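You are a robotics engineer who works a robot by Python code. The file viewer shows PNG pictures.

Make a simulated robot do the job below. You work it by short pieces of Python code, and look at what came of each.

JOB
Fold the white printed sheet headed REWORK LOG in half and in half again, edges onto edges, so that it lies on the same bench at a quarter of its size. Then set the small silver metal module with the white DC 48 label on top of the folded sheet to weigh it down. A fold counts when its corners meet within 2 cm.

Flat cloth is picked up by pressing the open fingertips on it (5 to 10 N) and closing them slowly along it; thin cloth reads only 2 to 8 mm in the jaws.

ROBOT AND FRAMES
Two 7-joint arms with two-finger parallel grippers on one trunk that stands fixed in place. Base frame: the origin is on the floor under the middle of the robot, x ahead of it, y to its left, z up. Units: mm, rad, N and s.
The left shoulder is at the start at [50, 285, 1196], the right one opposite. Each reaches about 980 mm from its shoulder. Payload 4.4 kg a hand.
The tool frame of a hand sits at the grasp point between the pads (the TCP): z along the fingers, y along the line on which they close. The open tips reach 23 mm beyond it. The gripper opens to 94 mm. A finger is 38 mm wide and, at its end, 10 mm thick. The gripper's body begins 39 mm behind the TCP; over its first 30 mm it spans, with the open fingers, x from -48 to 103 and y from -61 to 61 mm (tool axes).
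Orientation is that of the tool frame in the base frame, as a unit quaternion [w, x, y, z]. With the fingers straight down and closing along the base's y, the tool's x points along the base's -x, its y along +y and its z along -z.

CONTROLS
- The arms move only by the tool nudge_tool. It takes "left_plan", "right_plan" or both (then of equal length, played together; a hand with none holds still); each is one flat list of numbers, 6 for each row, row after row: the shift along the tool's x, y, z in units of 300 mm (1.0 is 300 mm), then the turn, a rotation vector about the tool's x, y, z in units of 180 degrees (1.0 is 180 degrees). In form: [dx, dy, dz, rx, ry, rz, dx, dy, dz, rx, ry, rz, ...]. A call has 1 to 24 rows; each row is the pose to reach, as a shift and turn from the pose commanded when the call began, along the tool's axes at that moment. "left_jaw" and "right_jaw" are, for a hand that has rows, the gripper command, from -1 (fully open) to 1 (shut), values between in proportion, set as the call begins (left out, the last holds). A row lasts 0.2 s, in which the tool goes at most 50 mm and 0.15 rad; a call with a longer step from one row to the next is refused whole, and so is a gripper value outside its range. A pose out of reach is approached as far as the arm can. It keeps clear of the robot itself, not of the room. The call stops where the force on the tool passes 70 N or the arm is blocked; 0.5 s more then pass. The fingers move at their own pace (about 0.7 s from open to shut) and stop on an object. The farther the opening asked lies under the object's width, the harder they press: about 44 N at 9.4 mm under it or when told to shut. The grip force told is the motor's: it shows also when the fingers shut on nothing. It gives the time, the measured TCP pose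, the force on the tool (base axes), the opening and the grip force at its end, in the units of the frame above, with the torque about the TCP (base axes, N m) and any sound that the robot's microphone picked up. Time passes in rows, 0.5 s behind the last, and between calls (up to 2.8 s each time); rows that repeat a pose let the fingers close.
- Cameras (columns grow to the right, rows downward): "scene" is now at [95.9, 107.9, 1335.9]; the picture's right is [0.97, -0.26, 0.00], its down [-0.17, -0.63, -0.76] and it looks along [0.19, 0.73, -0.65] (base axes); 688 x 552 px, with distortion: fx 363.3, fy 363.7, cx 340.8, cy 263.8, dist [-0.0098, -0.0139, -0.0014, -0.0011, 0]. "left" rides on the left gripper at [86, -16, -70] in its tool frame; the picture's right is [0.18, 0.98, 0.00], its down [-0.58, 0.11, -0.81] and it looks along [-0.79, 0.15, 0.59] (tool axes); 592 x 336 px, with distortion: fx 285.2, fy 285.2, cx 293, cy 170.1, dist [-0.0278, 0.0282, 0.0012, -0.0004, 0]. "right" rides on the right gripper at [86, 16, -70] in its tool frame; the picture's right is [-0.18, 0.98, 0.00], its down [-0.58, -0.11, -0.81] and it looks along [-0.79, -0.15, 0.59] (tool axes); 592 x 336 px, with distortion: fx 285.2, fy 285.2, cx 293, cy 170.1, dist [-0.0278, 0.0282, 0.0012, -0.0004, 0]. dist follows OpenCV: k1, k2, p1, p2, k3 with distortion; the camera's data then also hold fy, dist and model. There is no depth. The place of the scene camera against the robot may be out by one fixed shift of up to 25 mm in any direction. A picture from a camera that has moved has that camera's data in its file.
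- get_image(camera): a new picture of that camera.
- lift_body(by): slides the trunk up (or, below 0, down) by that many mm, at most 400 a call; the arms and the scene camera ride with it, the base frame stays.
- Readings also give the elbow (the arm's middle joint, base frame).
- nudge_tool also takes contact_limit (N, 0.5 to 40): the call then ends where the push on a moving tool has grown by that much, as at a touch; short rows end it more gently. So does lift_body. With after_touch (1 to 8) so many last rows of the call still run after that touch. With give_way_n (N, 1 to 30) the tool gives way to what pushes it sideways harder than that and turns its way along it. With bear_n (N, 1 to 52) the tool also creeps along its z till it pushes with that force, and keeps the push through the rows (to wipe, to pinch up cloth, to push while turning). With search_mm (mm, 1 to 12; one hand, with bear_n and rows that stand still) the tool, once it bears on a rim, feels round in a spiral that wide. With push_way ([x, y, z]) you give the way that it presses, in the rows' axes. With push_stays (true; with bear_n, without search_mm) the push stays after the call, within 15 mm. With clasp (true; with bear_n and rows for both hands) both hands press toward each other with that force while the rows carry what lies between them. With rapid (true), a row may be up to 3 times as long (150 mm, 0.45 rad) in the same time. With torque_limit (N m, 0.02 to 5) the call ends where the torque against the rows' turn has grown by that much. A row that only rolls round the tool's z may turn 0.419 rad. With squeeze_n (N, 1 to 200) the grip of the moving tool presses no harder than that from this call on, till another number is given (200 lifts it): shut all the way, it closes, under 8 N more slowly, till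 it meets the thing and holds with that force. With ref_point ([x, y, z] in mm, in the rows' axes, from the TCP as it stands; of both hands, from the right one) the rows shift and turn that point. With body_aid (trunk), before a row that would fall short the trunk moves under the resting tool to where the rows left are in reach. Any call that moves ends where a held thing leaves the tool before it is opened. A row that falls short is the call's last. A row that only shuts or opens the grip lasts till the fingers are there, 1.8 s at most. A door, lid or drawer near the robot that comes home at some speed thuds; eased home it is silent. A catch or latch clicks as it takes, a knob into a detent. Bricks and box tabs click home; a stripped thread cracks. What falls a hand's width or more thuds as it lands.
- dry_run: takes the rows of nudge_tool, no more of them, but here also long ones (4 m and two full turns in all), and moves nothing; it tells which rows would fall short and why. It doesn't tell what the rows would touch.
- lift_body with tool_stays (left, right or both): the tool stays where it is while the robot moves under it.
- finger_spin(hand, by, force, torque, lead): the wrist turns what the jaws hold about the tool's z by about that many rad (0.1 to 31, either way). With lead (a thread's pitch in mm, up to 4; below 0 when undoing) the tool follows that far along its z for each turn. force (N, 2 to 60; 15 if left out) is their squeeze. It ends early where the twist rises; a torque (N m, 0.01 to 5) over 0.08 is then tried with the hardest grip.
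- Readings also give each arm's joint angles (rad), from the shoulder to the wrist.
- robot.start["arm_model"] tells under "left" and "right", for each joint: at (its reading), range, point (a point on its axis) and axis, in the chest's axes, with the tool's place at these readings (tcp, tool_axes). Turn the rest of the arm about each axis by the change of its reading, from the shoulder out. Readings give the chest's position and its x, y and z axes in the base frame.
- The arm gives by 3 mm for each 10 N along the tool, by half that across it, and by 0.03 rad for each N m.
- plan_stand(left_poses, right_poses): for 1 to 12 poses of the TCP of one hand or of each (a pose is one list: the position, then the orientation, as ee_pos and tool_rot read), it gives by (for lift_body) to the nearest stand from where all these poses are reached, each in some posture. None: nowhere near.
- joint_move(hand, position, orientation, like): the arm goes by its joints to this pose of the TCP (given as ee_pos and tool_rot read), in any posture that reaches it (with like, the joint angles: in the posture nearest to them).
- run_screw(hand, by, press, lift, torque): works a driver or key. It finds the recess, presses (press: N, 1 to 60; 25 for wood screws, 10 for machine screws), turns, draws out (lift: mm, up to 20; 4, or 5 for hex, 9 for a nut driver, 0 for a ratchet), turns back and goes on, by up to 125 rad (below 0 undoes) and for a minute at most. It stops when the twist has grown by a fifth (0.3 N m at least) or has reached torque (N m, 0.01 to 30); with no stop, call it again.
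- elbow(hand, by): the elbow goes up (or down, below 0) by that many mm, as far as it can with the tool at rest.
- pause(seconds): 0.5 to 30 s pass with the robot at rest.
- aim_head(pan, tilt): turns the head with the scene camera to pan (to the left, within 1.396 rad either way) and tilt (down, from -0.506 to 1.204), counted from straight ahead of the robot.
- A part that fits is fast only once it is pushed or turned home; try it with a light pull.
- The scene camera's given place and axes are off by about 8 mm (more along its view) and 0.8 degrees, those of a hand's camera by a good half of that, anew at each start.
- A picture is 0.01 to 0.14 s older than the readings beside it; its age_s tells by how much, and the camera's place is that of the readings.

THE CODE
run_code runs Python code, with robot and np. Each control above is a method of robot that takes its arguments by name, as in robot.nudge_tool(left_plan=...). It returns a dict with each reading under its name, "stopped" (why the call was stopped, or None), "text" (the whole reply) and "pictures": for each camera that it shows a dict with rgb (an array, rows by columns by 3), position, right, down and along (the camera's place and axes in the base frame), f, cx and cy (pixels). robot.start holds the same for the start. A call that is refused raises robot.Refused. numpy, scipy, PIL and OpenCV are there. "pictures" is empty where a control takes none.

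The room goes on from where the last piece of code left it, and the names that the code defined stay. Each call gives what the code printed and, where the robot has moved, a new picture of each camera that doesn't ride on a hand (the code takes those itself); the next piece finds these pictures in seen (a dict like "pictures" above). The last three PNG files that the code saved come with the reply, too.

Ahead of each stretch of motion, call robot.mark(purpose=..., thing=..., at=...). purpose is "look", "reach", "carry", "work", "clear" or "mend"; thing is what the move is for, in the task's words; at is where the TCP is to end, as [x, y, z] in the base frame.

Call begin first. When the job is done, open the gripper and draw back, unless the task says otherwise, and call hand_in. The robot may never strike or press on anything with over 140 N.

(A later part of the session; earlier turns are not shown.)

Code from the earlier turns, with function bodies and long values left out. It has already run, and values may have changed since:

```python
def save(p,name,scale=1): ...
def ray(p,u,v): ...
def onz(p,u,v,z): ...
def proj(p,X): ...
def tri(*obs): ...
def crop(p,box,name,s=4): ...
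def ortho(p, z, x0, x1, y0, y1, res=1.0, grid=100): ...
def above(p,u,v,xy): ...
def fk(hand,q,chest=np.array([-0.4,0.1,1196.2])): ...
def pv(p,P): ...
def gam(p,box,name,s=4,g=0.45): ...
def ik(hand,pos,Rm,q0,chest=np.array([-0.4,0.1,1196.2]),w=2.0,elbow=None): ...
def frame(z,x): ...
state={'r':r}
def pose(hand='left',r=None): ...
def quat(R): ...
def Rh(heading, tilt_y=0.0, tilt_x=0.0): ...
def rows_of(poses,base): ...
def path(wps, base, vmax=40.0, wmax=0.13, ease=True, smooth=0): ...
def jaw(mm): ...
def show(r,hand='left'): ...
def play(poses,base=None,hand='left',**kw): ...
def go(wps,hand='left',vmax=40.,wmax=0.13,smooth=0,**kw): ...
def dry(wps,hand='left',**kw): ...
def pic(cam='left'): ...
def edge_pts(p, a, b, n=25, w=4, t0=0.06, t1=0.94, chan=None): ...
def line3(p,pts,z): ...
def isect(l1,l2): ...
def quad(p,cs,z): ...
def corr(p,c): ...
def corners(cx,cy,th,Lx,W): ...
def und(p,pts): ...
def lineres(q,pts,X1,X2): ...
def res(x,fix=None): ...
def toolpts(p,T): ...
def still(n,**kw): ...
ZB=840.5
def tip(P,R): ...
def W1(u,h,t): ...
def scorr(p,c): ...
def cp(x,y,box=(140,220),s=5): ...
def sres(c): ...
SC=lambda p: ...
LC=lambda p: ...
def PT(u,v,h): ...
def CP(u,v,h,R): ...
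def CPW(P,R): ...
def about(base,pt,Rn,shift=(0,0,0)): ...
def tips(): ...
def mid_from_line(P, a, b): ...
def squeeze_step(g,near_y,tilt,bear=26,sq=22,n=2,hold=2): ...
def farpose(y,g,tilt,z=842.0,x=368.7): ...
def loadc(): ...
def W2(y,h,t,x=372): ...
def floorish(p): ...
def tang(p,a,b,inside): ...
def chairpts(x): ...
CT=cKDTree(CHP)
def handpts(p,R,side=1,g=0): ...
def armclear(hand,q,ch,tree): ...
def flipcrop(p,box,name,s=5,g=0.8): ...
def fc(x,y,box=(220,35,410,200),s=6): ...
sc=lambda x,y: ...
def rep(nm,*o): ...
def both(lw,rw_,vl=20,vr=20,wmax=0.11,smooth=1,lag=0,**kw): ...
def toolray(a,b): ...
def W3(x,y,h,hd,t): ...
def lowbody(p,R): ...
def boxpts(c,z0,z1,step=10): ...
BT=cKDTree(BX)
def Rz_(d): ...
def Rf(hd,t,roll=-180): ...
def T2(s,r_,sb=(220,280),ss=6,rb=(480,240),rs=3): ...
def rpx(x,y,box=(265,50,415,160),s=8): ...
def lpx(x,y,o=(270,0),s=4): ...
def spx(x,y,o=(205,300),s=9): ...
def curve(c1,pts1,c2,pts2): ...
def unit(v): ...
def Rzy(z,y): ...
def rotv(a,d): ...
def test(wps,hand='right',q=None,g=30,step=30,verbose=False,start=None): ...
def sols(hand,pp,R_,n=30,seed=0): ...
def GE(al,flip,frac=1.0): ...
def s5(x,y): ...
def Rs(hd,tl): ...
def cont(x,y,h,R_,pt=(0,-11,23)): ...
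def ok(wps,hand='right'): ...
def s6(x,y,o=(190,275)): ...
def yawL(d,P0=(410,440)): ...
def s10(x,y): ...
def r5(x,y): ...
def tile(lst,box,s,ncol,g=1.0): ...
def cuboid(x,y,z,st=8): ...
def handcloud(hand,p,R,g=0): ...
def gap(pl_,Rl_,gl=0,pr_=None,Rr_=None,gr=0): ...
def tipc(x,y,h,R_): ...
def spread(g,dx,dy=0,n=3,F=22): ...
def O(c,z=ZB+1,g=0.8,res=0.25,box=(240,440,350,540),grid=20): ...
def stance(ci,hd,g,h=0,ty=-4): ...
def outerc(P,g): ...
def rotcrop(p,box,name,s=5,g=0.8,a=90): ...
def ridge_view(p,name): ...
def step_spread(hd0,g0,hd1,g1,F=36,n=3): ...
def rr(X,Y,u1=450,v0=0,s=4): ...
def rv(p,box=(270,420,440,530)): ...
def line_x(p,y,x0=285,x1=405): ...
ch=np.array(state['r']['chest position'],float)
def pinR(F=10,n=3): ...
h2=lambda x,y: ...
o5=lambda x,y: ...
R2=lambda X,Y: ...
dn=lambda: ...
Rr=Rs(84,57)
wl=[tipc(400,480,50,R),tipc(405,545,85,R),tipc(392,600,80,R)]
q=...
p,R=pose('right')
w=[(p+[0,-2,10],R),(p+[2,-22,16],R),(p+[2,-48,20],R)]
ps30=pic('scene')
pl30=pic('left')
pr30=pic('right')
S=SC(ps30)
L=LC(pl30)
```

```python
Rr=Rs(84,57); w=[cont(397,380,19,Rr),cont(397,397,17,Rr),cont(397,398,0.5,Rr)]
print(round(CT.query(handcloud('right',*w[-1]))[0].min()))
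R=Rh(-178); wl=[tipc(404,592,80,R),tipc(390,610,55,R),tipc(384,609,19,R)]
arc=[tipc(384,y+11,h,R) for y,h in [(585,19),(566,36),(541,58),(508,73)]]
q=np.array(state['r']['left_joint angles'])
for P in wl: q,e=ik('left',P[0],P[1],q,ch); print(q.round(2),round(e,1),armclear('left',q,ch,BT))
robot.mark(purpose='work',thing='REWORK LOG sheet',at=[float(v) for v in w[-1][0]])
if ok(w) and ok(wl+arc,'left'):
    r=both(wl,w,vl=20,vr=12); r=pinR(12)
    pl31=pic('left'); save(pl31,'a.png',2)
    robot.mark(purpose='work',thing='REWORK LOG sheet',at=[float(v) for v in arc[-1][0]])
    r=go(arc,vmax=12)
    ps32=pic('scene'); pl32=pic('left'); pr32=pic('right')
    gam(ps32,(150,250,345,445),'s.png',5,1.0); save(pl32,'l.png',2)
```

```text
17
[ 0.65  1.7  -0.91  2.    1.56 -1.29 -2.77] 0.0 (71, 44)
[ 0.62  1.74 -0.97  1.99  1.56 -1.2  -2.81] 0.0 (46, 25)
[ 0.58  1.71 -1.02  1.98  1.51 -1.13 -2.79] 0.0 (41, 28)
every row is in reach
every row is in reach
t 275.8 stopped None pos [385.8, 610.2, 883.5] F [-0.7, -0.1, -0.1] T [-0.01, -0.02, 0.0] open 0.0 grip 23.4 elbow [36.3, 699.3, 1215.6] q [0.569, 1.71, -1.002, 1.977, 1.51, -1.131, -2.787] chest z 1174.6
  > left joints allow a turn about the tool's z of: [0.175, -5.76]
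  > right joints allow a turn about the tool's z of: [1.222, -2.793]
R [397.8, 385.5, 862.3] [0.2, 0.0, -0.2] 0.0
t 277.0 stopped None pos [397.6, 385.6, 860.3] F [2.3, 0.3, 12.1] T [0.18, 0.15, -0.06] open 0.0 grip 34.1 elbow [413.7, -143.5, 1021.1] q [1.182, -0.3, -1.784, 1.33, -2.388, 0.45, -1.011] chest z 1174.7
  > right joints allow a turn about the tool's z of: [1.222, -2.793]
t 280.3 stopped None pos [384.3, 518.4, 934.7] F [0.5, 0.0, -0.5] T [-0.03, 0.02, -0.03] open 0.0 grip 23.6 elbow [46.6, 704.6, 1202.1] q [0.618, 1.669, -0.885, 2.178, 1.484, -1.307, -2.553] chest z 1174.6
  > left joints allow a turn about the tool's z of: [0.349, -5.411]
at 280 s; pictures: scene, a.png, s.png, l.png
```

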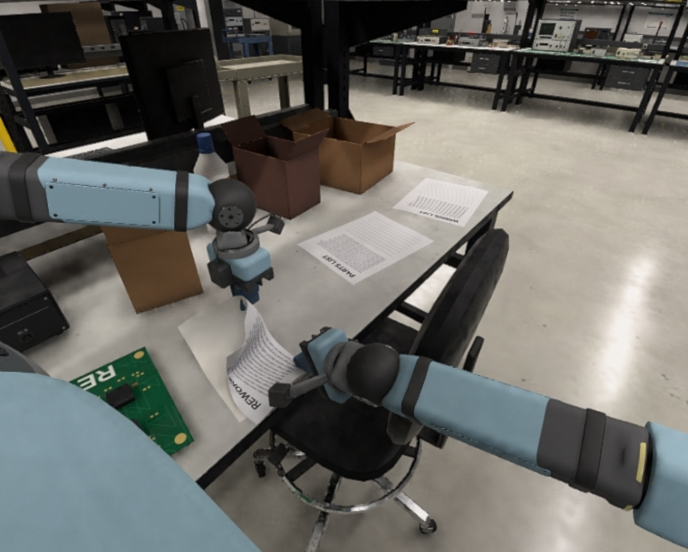

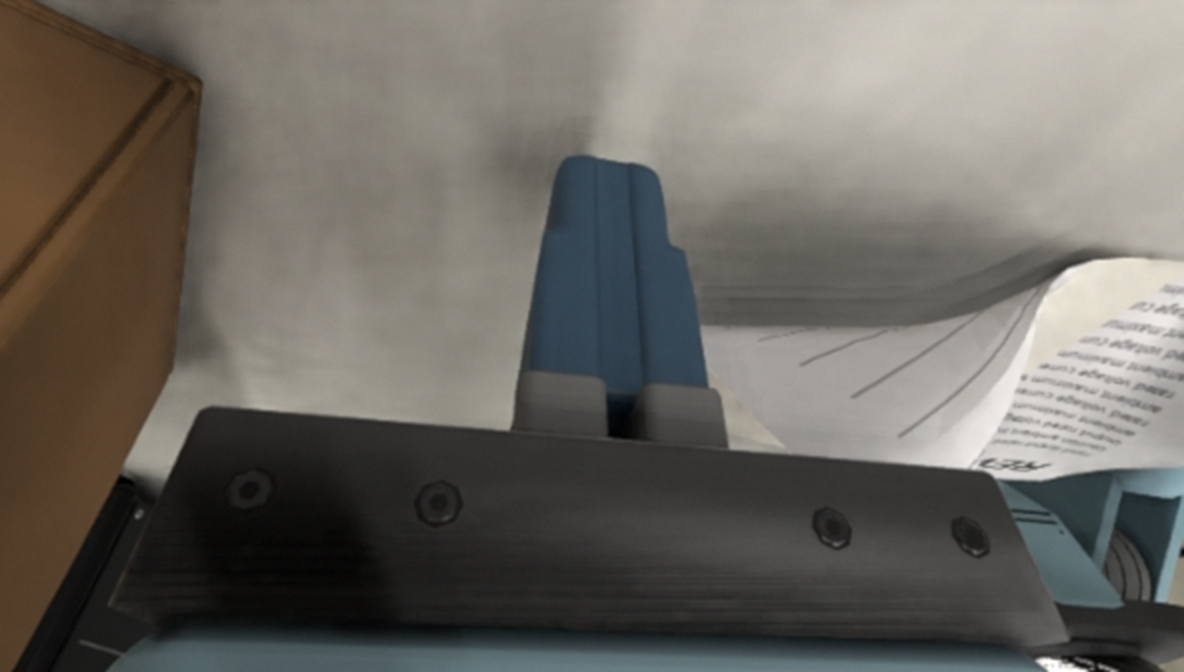

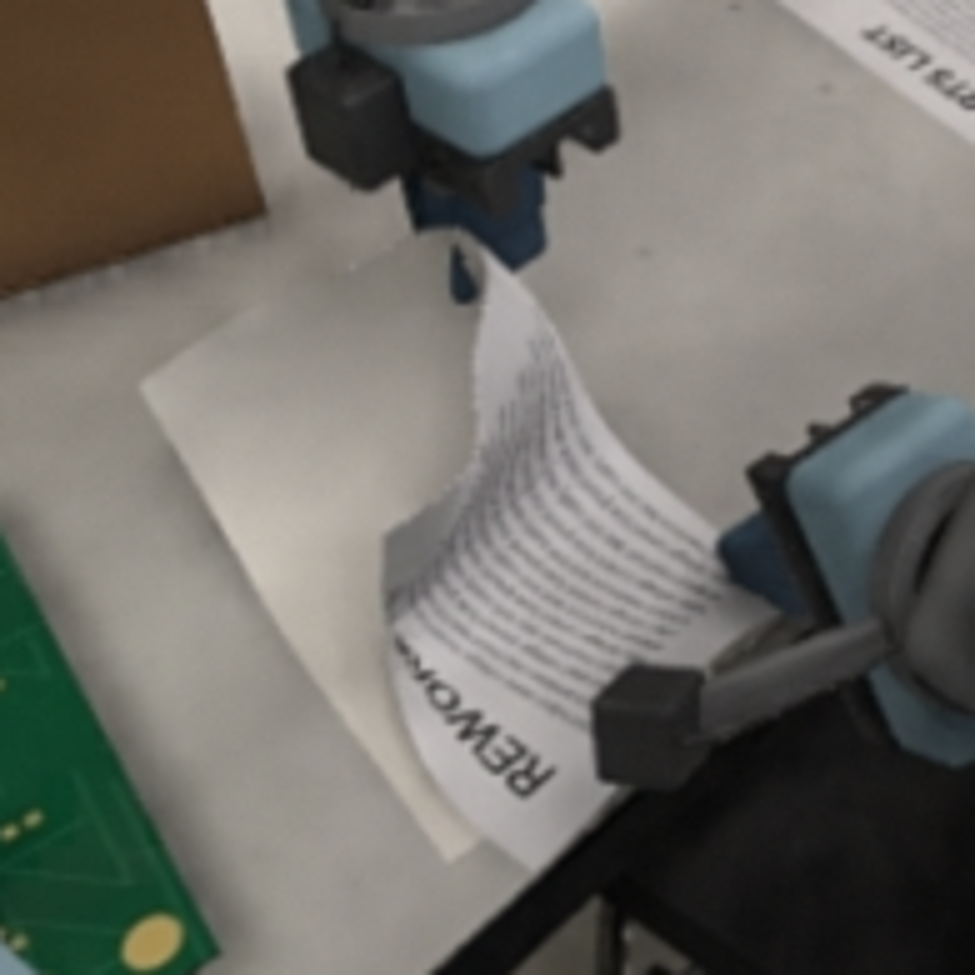

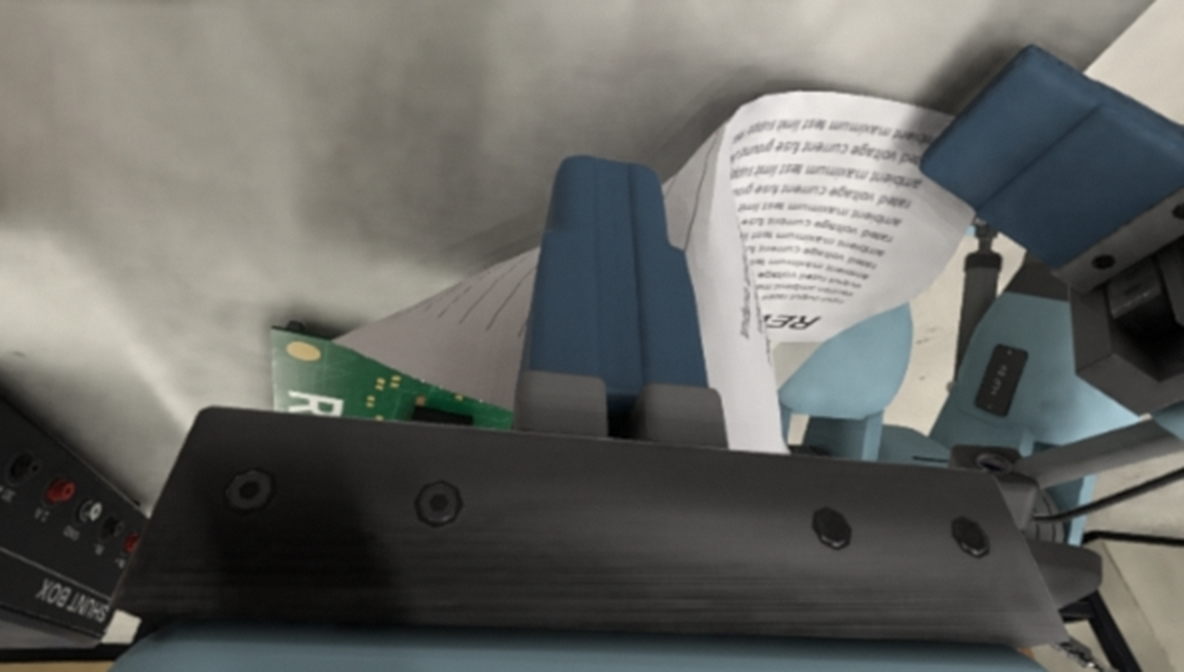

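```python
def f1pose(F1,hd,g,h):
    R=Rh(hd); y=R[:,1]; s=1 if (y@np.array([0.7,-0.7,0]))>0 else -1
    return (np.array([*F1,ZB+h])-R@np.array([0,s*(g/2+5.5),23]),R)
w=[f1pose((383,484),-170,64,70),f1pose((380,492),-145,64,66),f1pose((378,497),-118,64,64),f1pose((377,498),-92,64,64)]
print([x[0].round() for x in w],[round(gap(*x,64)) for x in w])
robot.mark(purpose='work',thing='REWORK LOG sheet',at=[float(v) for v in w[-1][0]])
if ok(w,'left'):
    r=go(w,vmax=14,wmax=0.12,left_jaw=jaw(64))
    ps33=pic('scene'); pl33=pic('left'); pr33=pic('right')
    gam(ps33,(150,250,345,445),'s.png',5,1.0); save(pl33,'l.png',2); O(SC(ps33),box=(220,440,350,640),res=0.3,g=1.3).save('b.png')
```

```text
[array([376., 521., 934.]), array([358., 523., 930.]), array([345., 515., 928.]), array([340., 499., 928.])] [84, 82, 81, 78]
every row is in reach
t 283.4 stopped None pos [338.9, 500.3, 927.4] F [-0.6, -0.6, 1.2] T [0.0, 0.01, 0.01] open 64.4 grip 0.0 elbow [24.7, 700.7, 1232.9] q [0.637, 1.749, -0.995, 2.3, 1.443, -1.218, -0.988] chest z 1178.3
  > left joints allow a turn about the tool's z of: [1.92, -3.84]
at 284 s; pictures: scene, s.png, l.png, b.png
```

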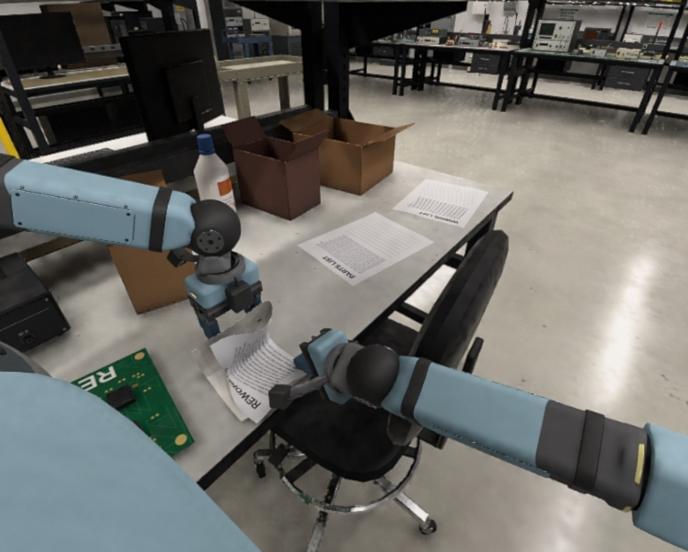

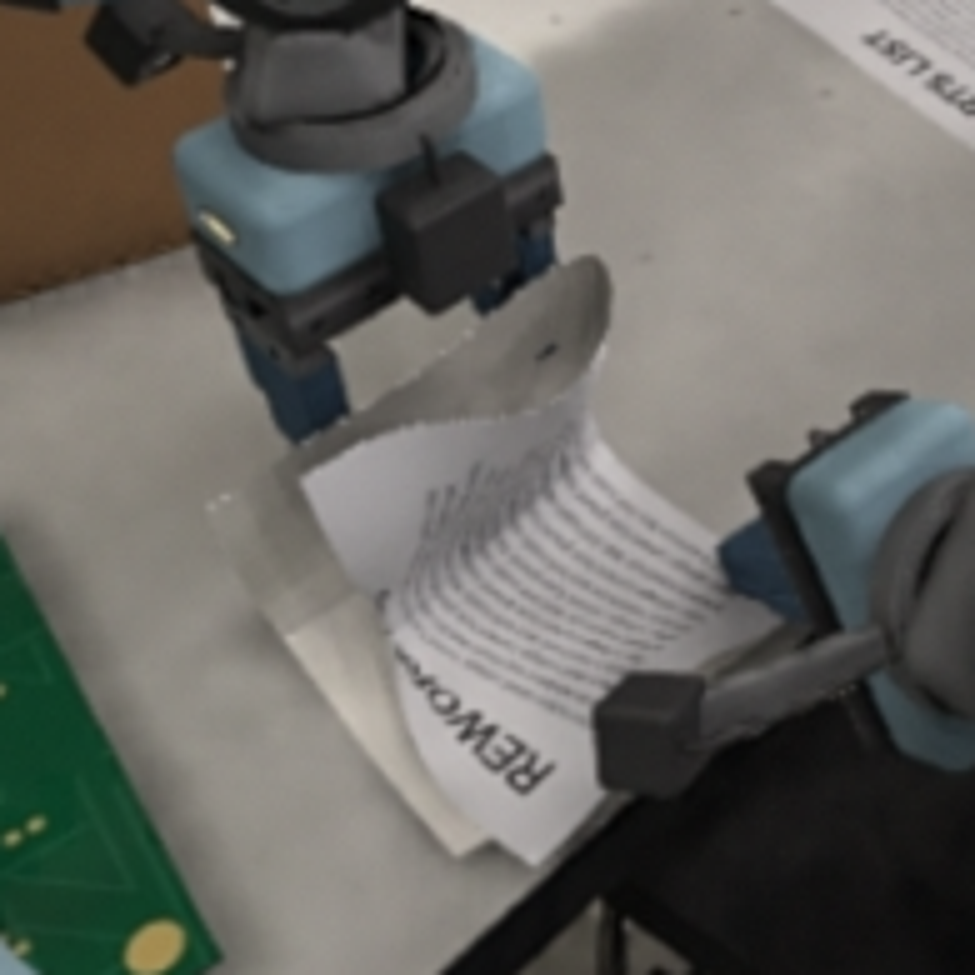

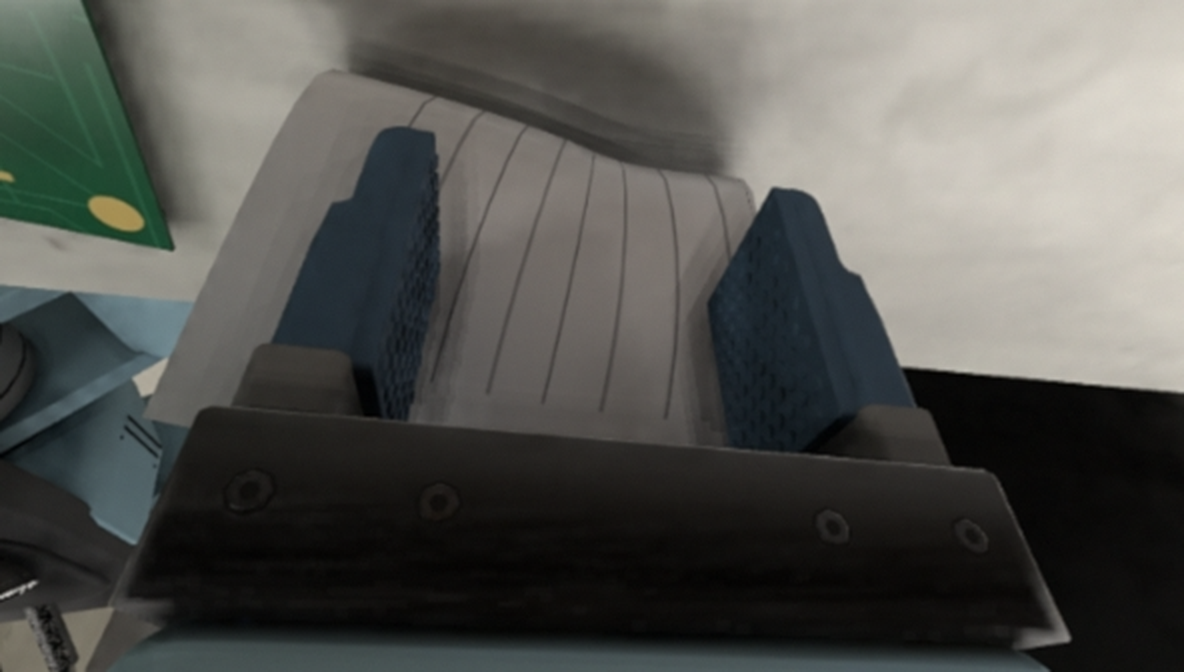

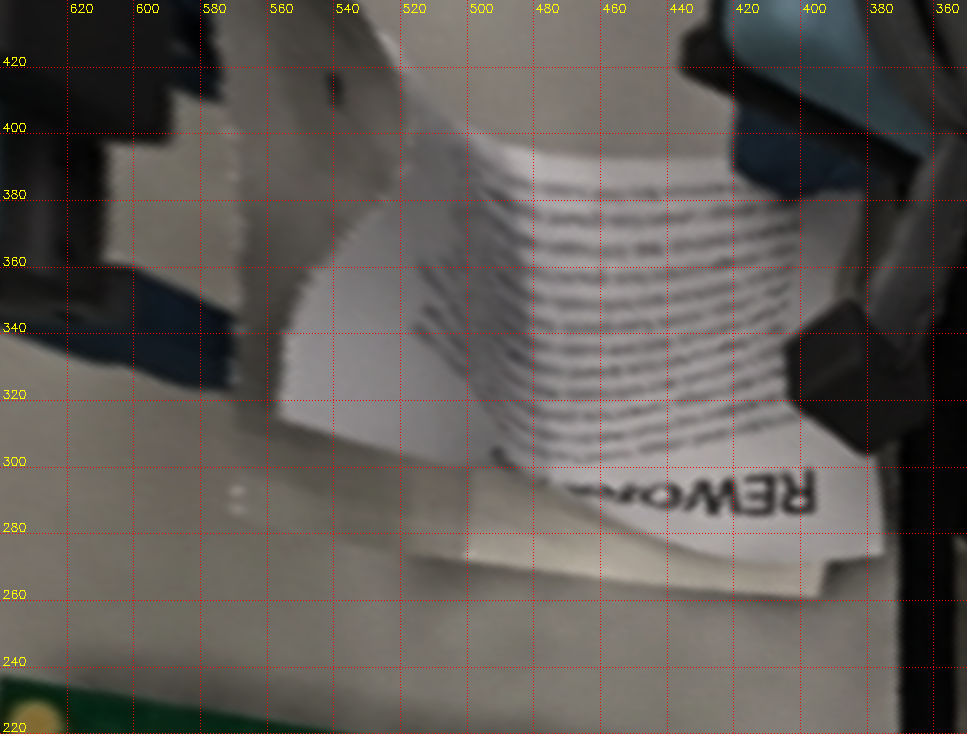

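```python
w=[f1pose((378,ye+19),-91,64,h) for ye,h in [(457,65),(438,53),(426,37)]]
print([round(gap(*x,64)) for x in w])
robot.mark(purpose='work',thing='REWORK LOG sheet',at=[float(v) for v in w[-1][0]])
if ok(w,'left'):
    r=go(w,vmax=12)
    ps34=pic('scene'); pl34=pic('left'); pr34=pic('right')
    gam(ps34,(150,250,345,445),'s.png',5,1.0); save(pl34,'l.png',2); rotcrop(pr34,(0,0,592,300),'c.png',2,1.0)
```

```text
[60, 39, 20]
every row is in reach
t 285.3 stopped None pos [341.0, 444.8, 904.1] F [-0.7, 2.5, 1.9] T [0.01, -0.05, 0.08] open 64.3 grip 0.1 elbow [59.3, 707.2, 1182.3] q [0.604, 1.606, -0.988, 2.36, 1.306, -1.279, -0.782] chest z 1178.4
  > left joints allow a turn about the tool's z of: [2.094, -3.665]
at 285 s; pictures: scene, s.png, l.png, c.png
```

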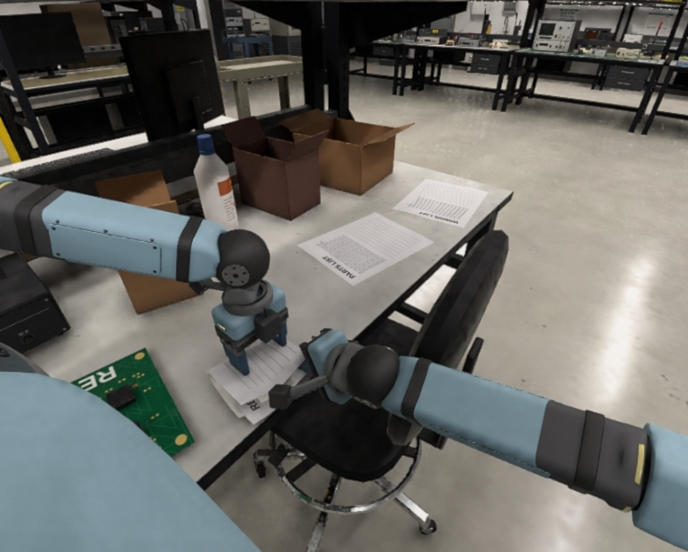

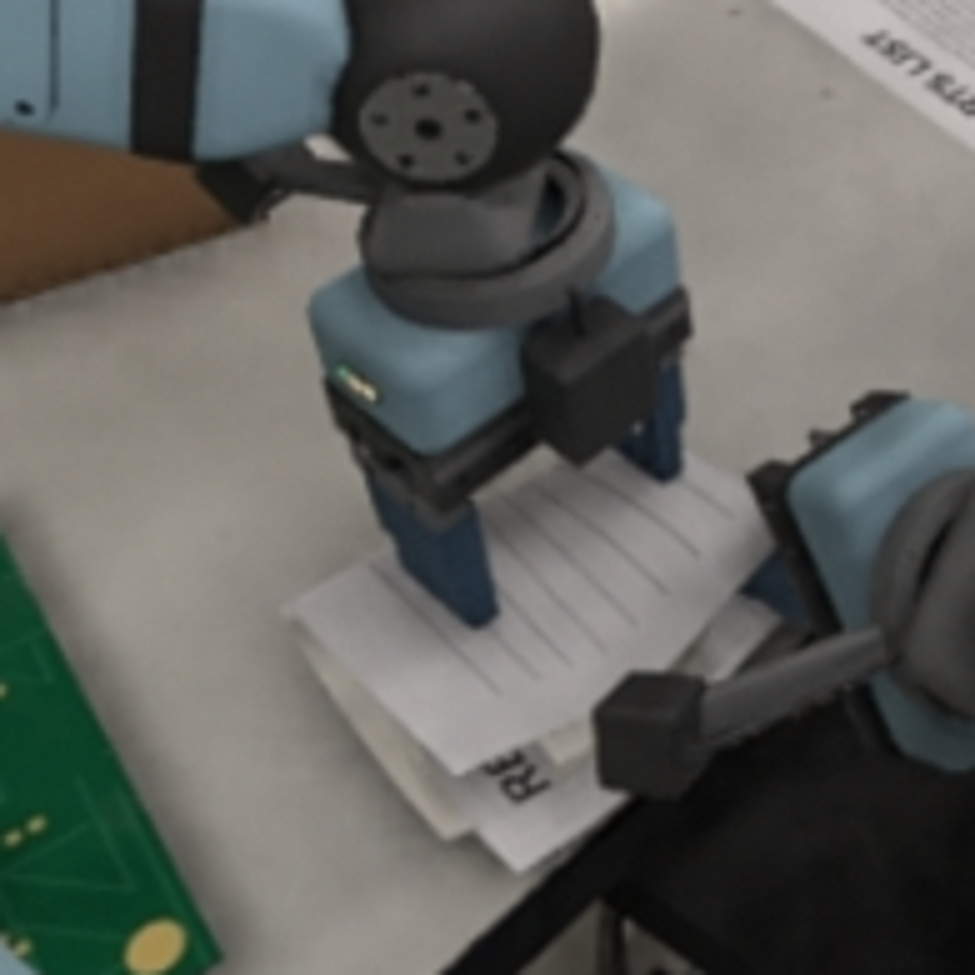

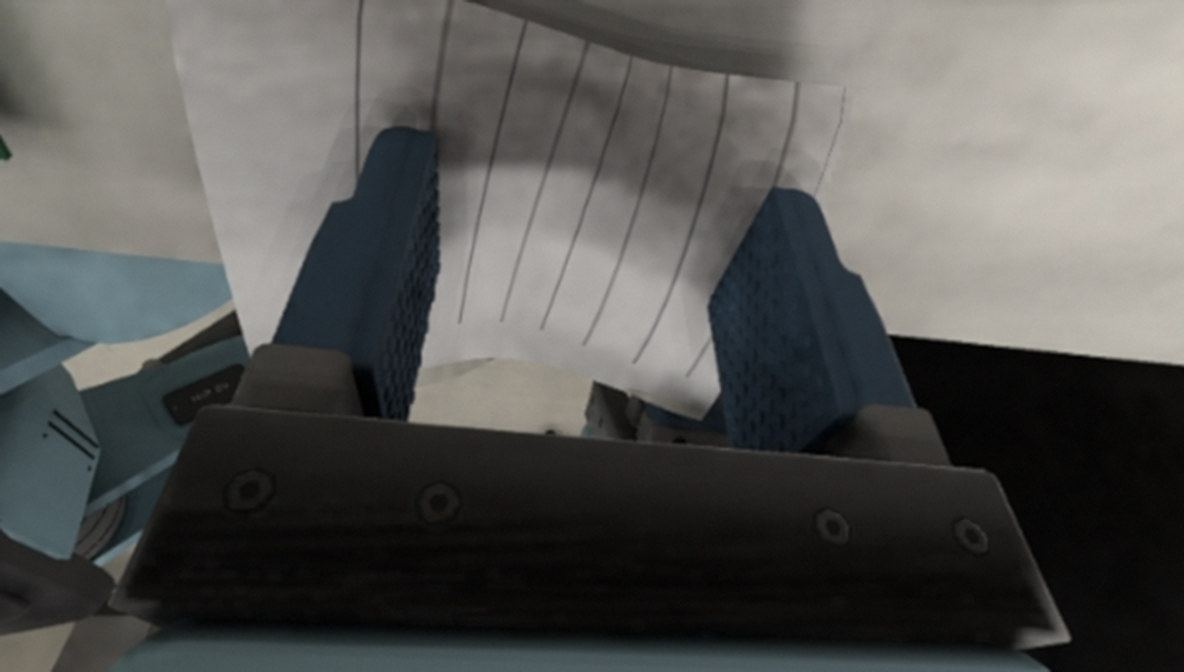

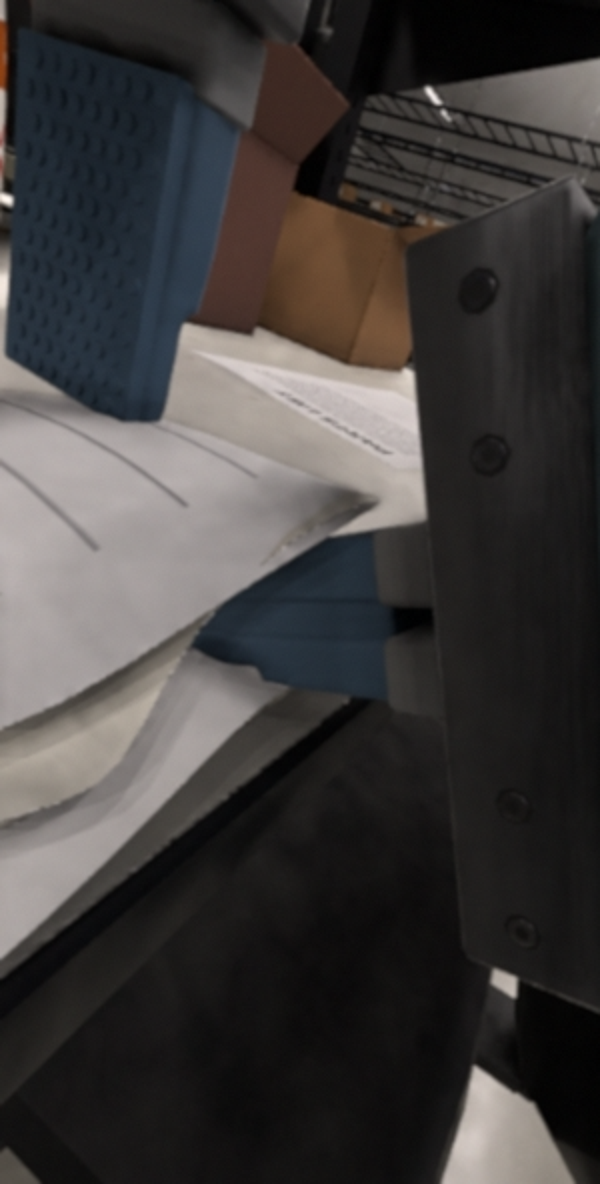

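```python
p,R=pose('right'); w=[(p+[0,-3,7],R),(p+[0,-30,8],R),(p+[-4,-58,14],R)]
robot.mark(purpose='work',thing='REWORK LOG sheet',at=[float(v) for v in w[-1][0]])
if ok(w): r=go(w,hand='right',vmax=14,smooth=1)
print('L',r['left_ee_pos'],r['left_force'])
ps35=pic('scene'); pl35=pic('left'); pr35=pic('right')
gam(ps35,(180,290,345,445),'s.png',6,1.0); save(pl35,'l.png',2); rotcrop(pr35,(0,0,592,300),'c.png',2,1.0)
```

```text
every row is in reach
t 286.9 stopped None pos [391.9, 329.0, 869.8] F [-0.2, -0.2, -0.2] T [-0.01, -0.01, 0.0] open 0.0 grip 34.1 elbow [429.2, -198.8, 1015.7] q [1.175, -0.155, -1.754, 1.529, -2.457, 0.518, -0.974] chest z 1178.3
  > right joints allow a turn about the tool's z of: [1.92, -2.793]
L [341.8, 443.6, 901.6] [0.2, -0.9, 0.8]
at 287 s; pictures: scene, s.png, l.png, c.png
```

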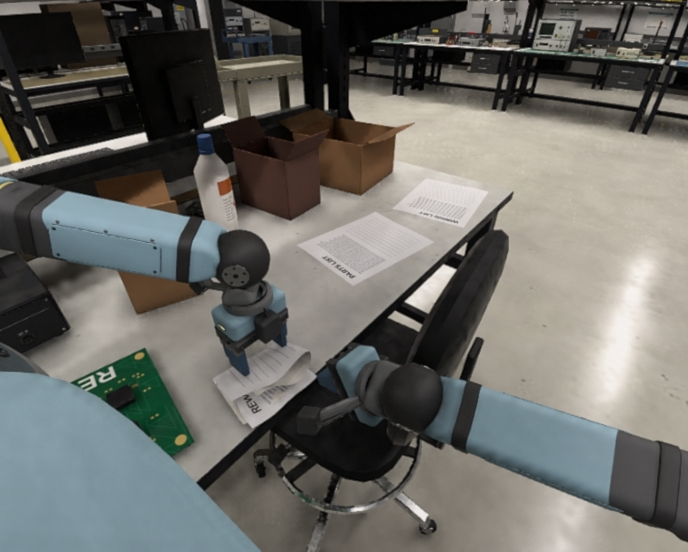

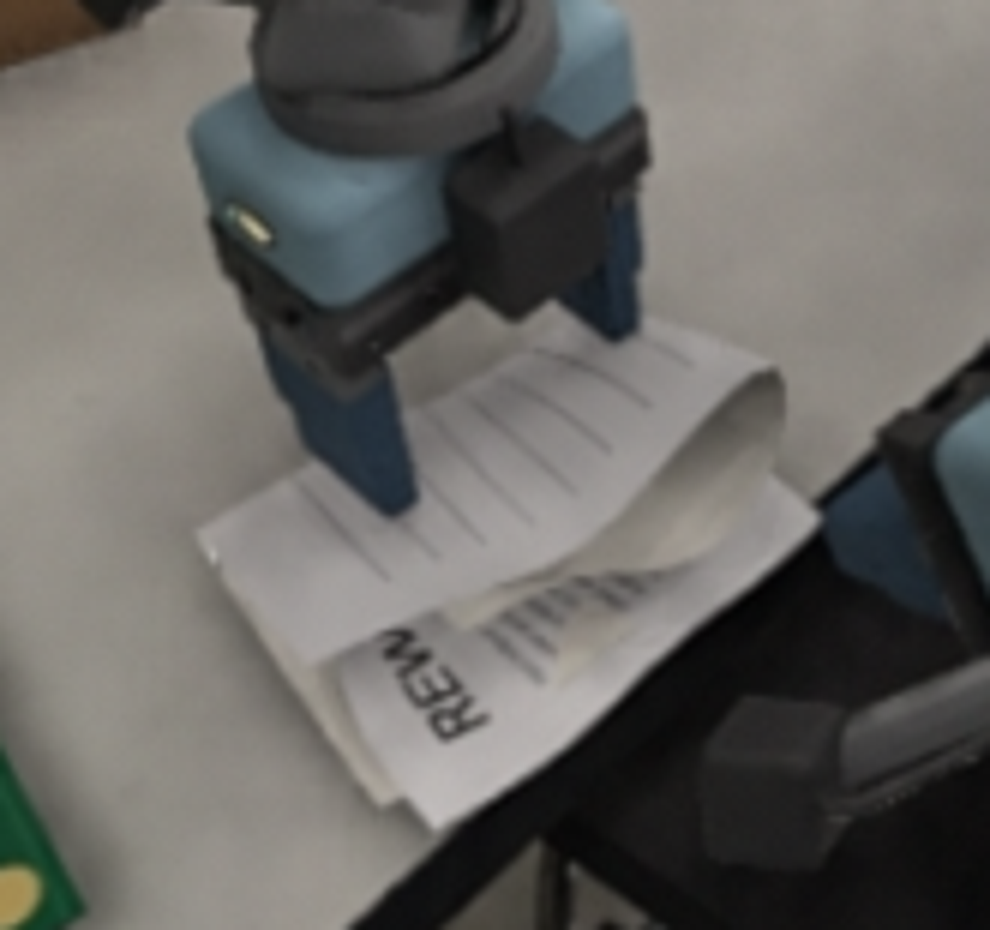

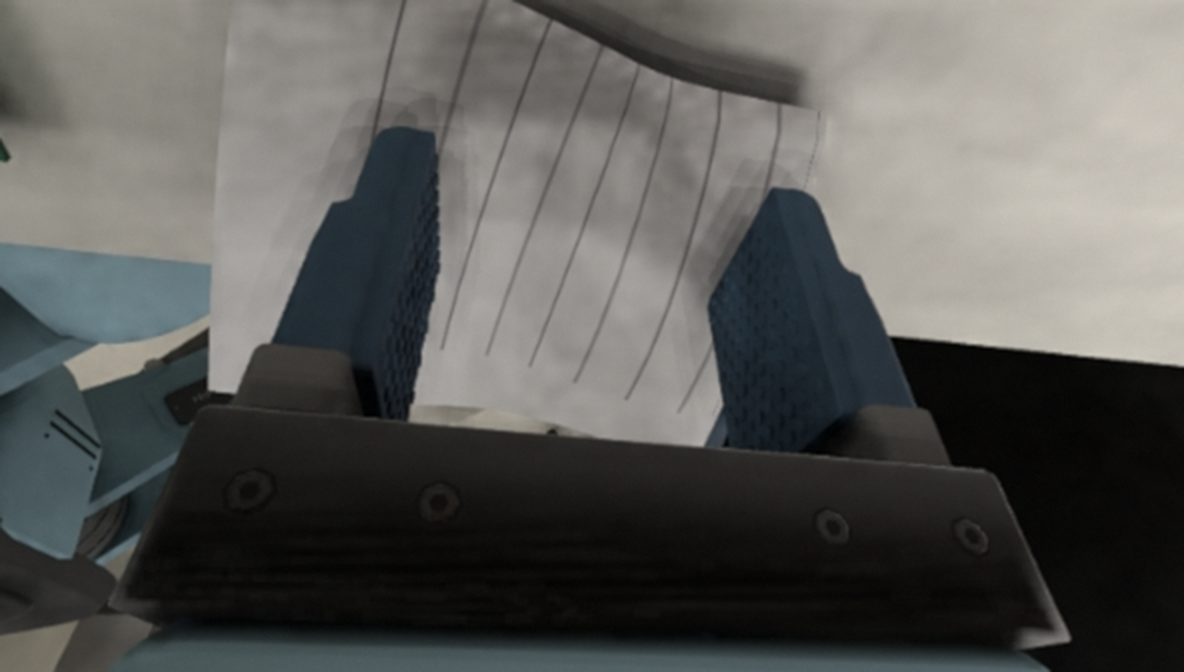

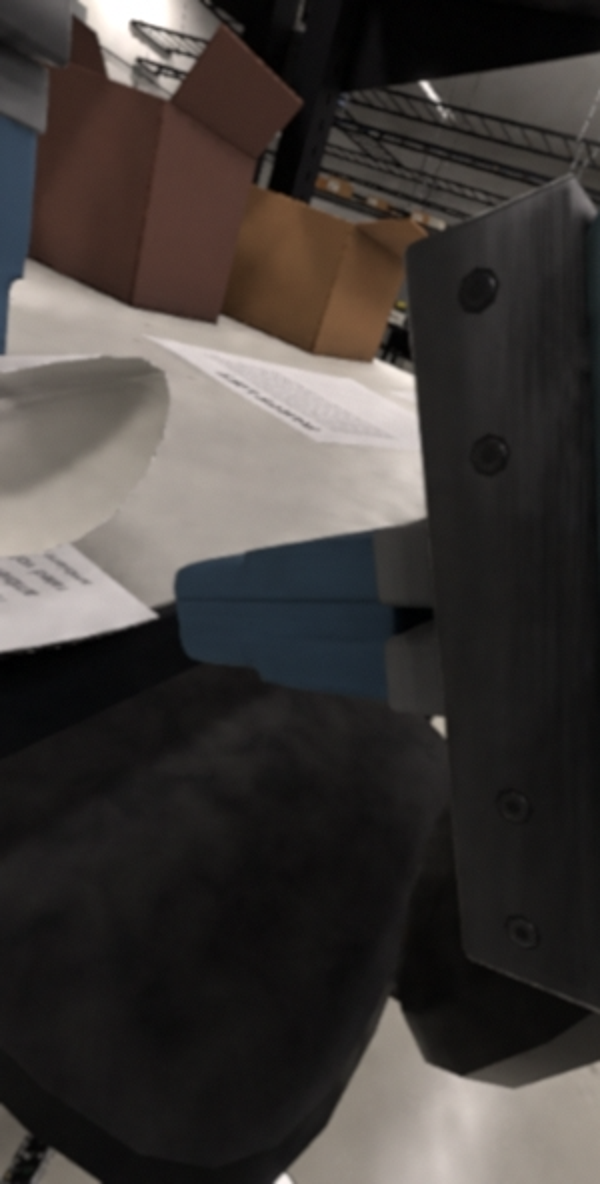

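```python
ps36=pic('scene'); pl36=pic('left'); pr36=pic('right')
print(pose('left'),pose('right'))
gam(ps36,(150,250,345,445),'a.png',5,1.0)
gam(pl36,(0,0,592,336),'b.png',2,1.0)
gam(pr36,(0,0,592,336),'c.png',2,1.0)
```

```text
(array([341.8, 443.6, 901.6]), array([[ 0.01,  1.  ,  0.01],
       [ 1.  , -0.01, -0.  ],
       [ 0.  ,  0.01, -1.  ]])) (array([391.9, 329. , 869.8]), array([[-0.99,  0.05,  0.09],
       [ 0.11,  0.54,  0.84],
       [-0.  ,  0.84, -0.54]]))
at 287 s; pictures: a.png, b.png, c.png
```

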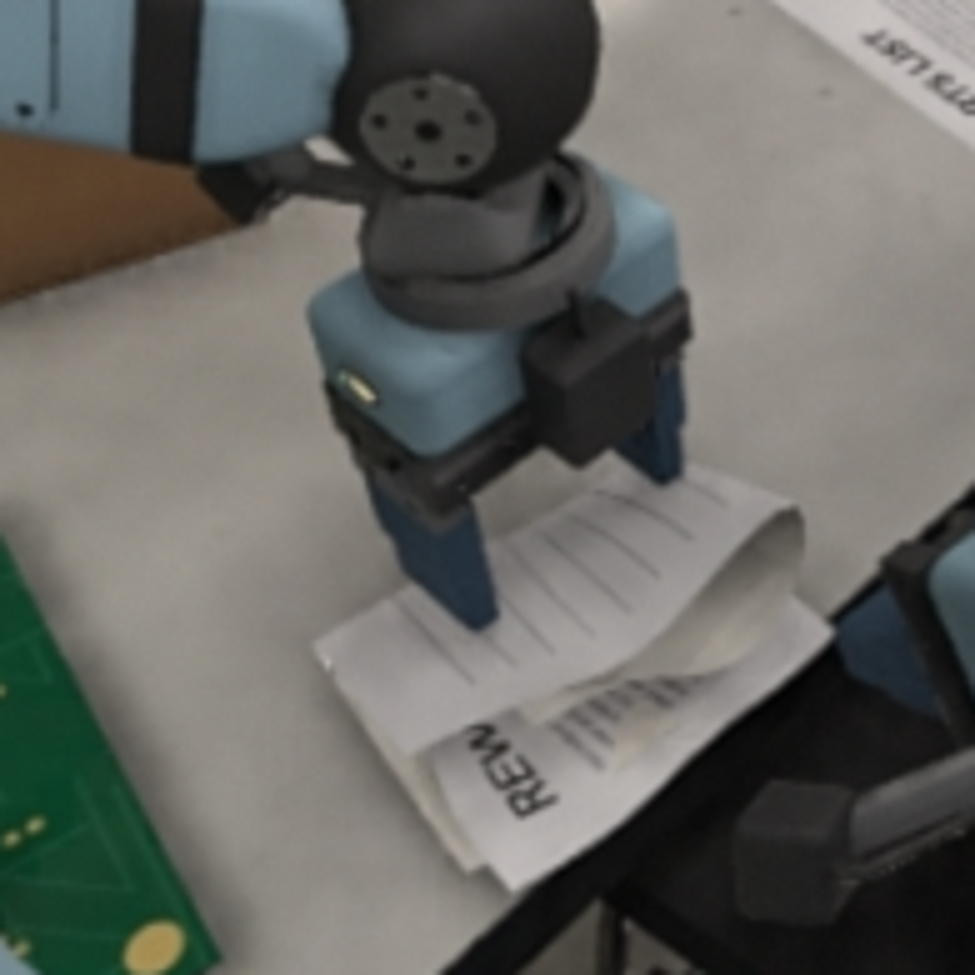

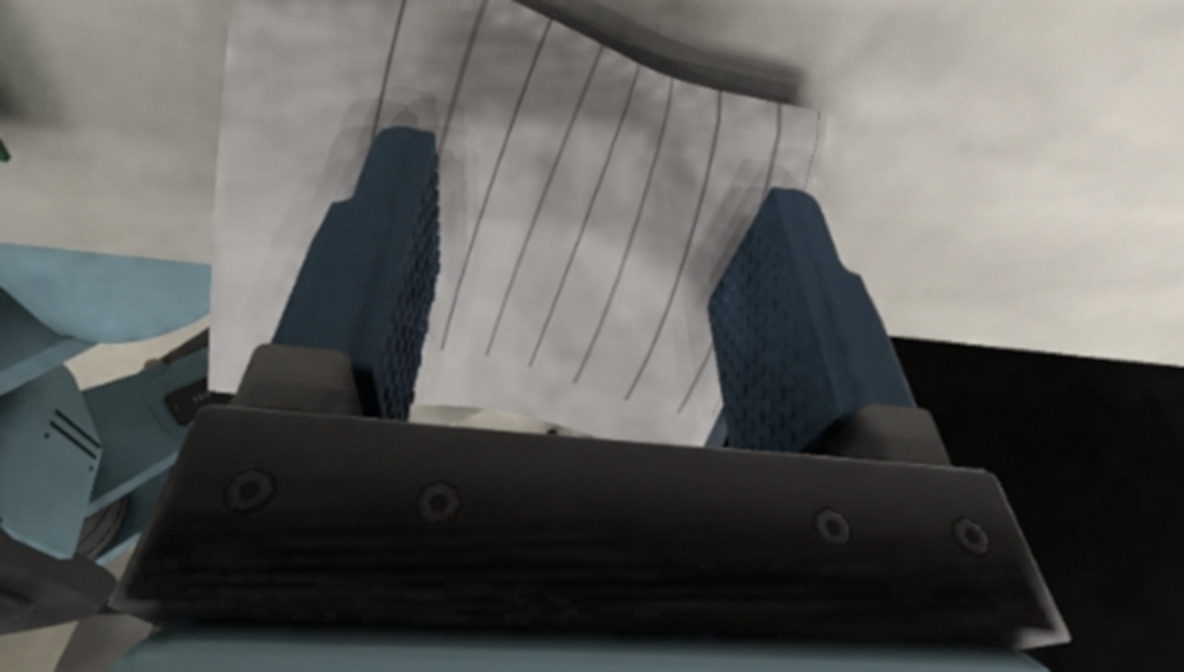

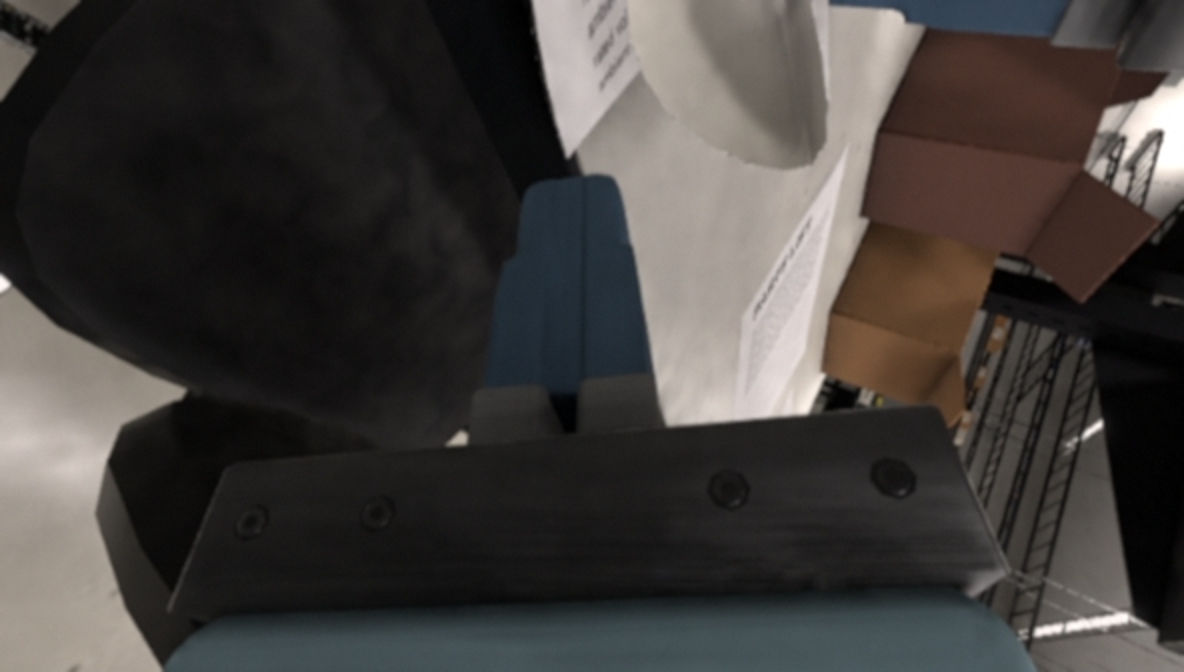

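```python
S=SC(ps36); L=LC(pl36); Rr=pr36
```

```text
at 287 s; pictures: none, as the robot has not moved
```

```python
np.set_printoptions(precision=1,suppress=True)
print('Atop corner',tri((S,*o5(400,755)),(L,*h2(208,391))))
print('Ap',onz(S,*o5(470,870),ZB+1),'Bp',onz(S,*o5(510,890),ZB+3))
print('bottom hinge end',tri((S,*o5(835,635)),(Rr,*h2(568,155))))
print('loop top',tri((S,*o5(800,510)),(Rr,*h2(822,155))))
print('loop mid',tri((S,*o5(803,570)),(Rr,*h2(730,155))))
for h in (5,15,25): print(h,'ridge end',onz(S,*o5(315,645),ZB+h),'vertex',onz(L,*h2(820,112),ZB+h),'ridge',onz(L,*h2(690,82),ZB+h),onz(L,*h2(620,57),ZB+h),onz(L,*h2(520,2),ZB+h))
gam(ps36,(200,330,330,440),'a.png',8,1.0)
rotcrop(pr36,(240,0,440,110),'c.png',6,0.8)
```

```text
Atop corner (array([254.7, 395.4, 898.8]), [array([ 0.3, -0.1]), array([-0.8, -0.2])])
Ap [261.3 388.9 841.5] Bp [264.3 373.9 843.5]
bottom hinge end (array([388.7, 363. , 843.2]), [array([0.5, 0.1]), array([ 0.7, -1.6])])
loop top (array([386.3, 374.2, 897.4]), [array([-0.3,  0. ]), array([-0.5,  1.4])])
loop mid (array([379.1, 364.5, 883.4]), [array([0.8, 0. ]), array([ 1.1, -3.1])])
5 ridge end [276.3 487.6 845.5] vertex [397.2 462.  845.5] ridge [363.3 464.  845.5] [345.9 467.  845.5] [322.8 474.9 845.5]
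15 ridge end [273.3 479.4 855.5] vertex [391.6 467.3 855.5] ridge [360.4 469.2 855.5] [344.3 472.  855.5] [323.1 479.3 855.5]
25 ridge end [270.2 471.2 865.5] vertex [386.1 472.7 865.5] ridge [357.5 474.4 865.5] [342.8 476.9 865.5] [323.4 483.6 865.5]
at 287 s; pictures: a.png, c.png
```

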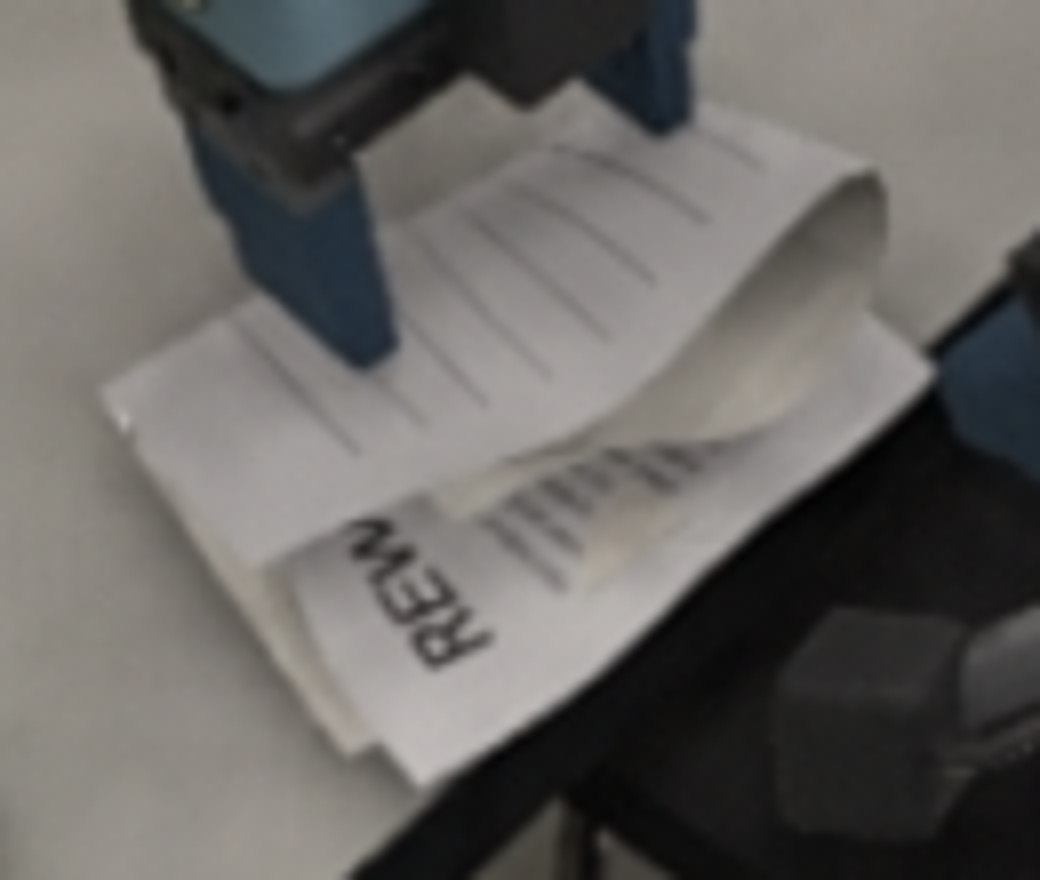

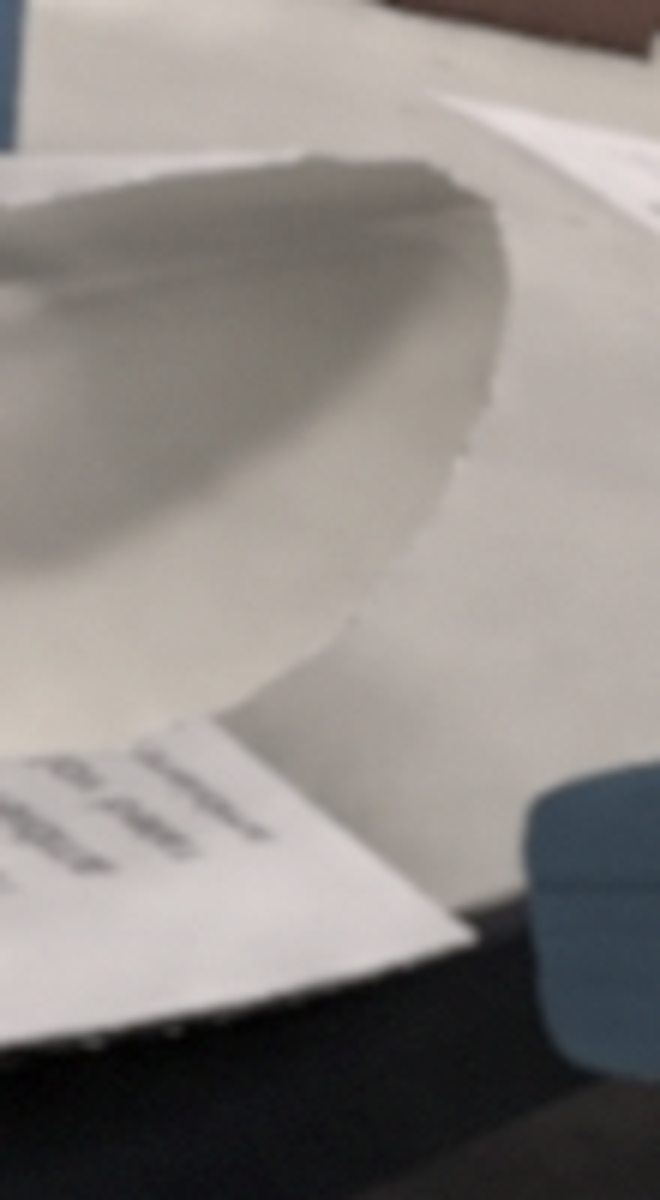

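```python
def F1(x,y,h,tx=14,g=64,hd=-91,ty=0):
    R=Rh(hd,ty,tx); return (np.array([x,y,ZB+h])-R@np.array([0,g/2+9,23]),R)
w=[F1(384,438,26,5),F1(385,434,14,10),F1(385,432,6,14)]
print(w[-1][0],gap(*w[-1],64))
if ok(w,'left'):
    robot.mark(purpose='work',thing='REWORK LOG sheet, second fold',at=[float(v) for v in w[-1][0]])
    go(w,'left',vmax=8,wmax=0.06,smooth=1)
ps37=pic('scene'); pl37=pic('left'); pr37=pic('right')
gam(ps37,(200,320,340,440),'a.png',7,1.0)
gam(pl37,(0,0,592,336),'b.png',2,1.0)
rotcrop(pr37,(200,0,440,130),'c.png',4,0.8)
```

```text
[350.8 432.6 878.7] 52.89348533151518
every row is in reach
t 288.5 stopped None pos [350.0, 433.4, 879.8] F [0.8, -0.1, 1.2] T [0.01, -0.03, 0.0] open 64.4 grip 0.2 elbow [102.5, 699.6, 1124.2] q [0.62, 1.431, -0.979, 2.236, 1.428, -1.541, -0.815] chest z 1178.3
  > left joints allow a turn about the tool's z of: [2.094, -3.665]
at 290 s; pictures: scene, a.png, b.png, c.png
```

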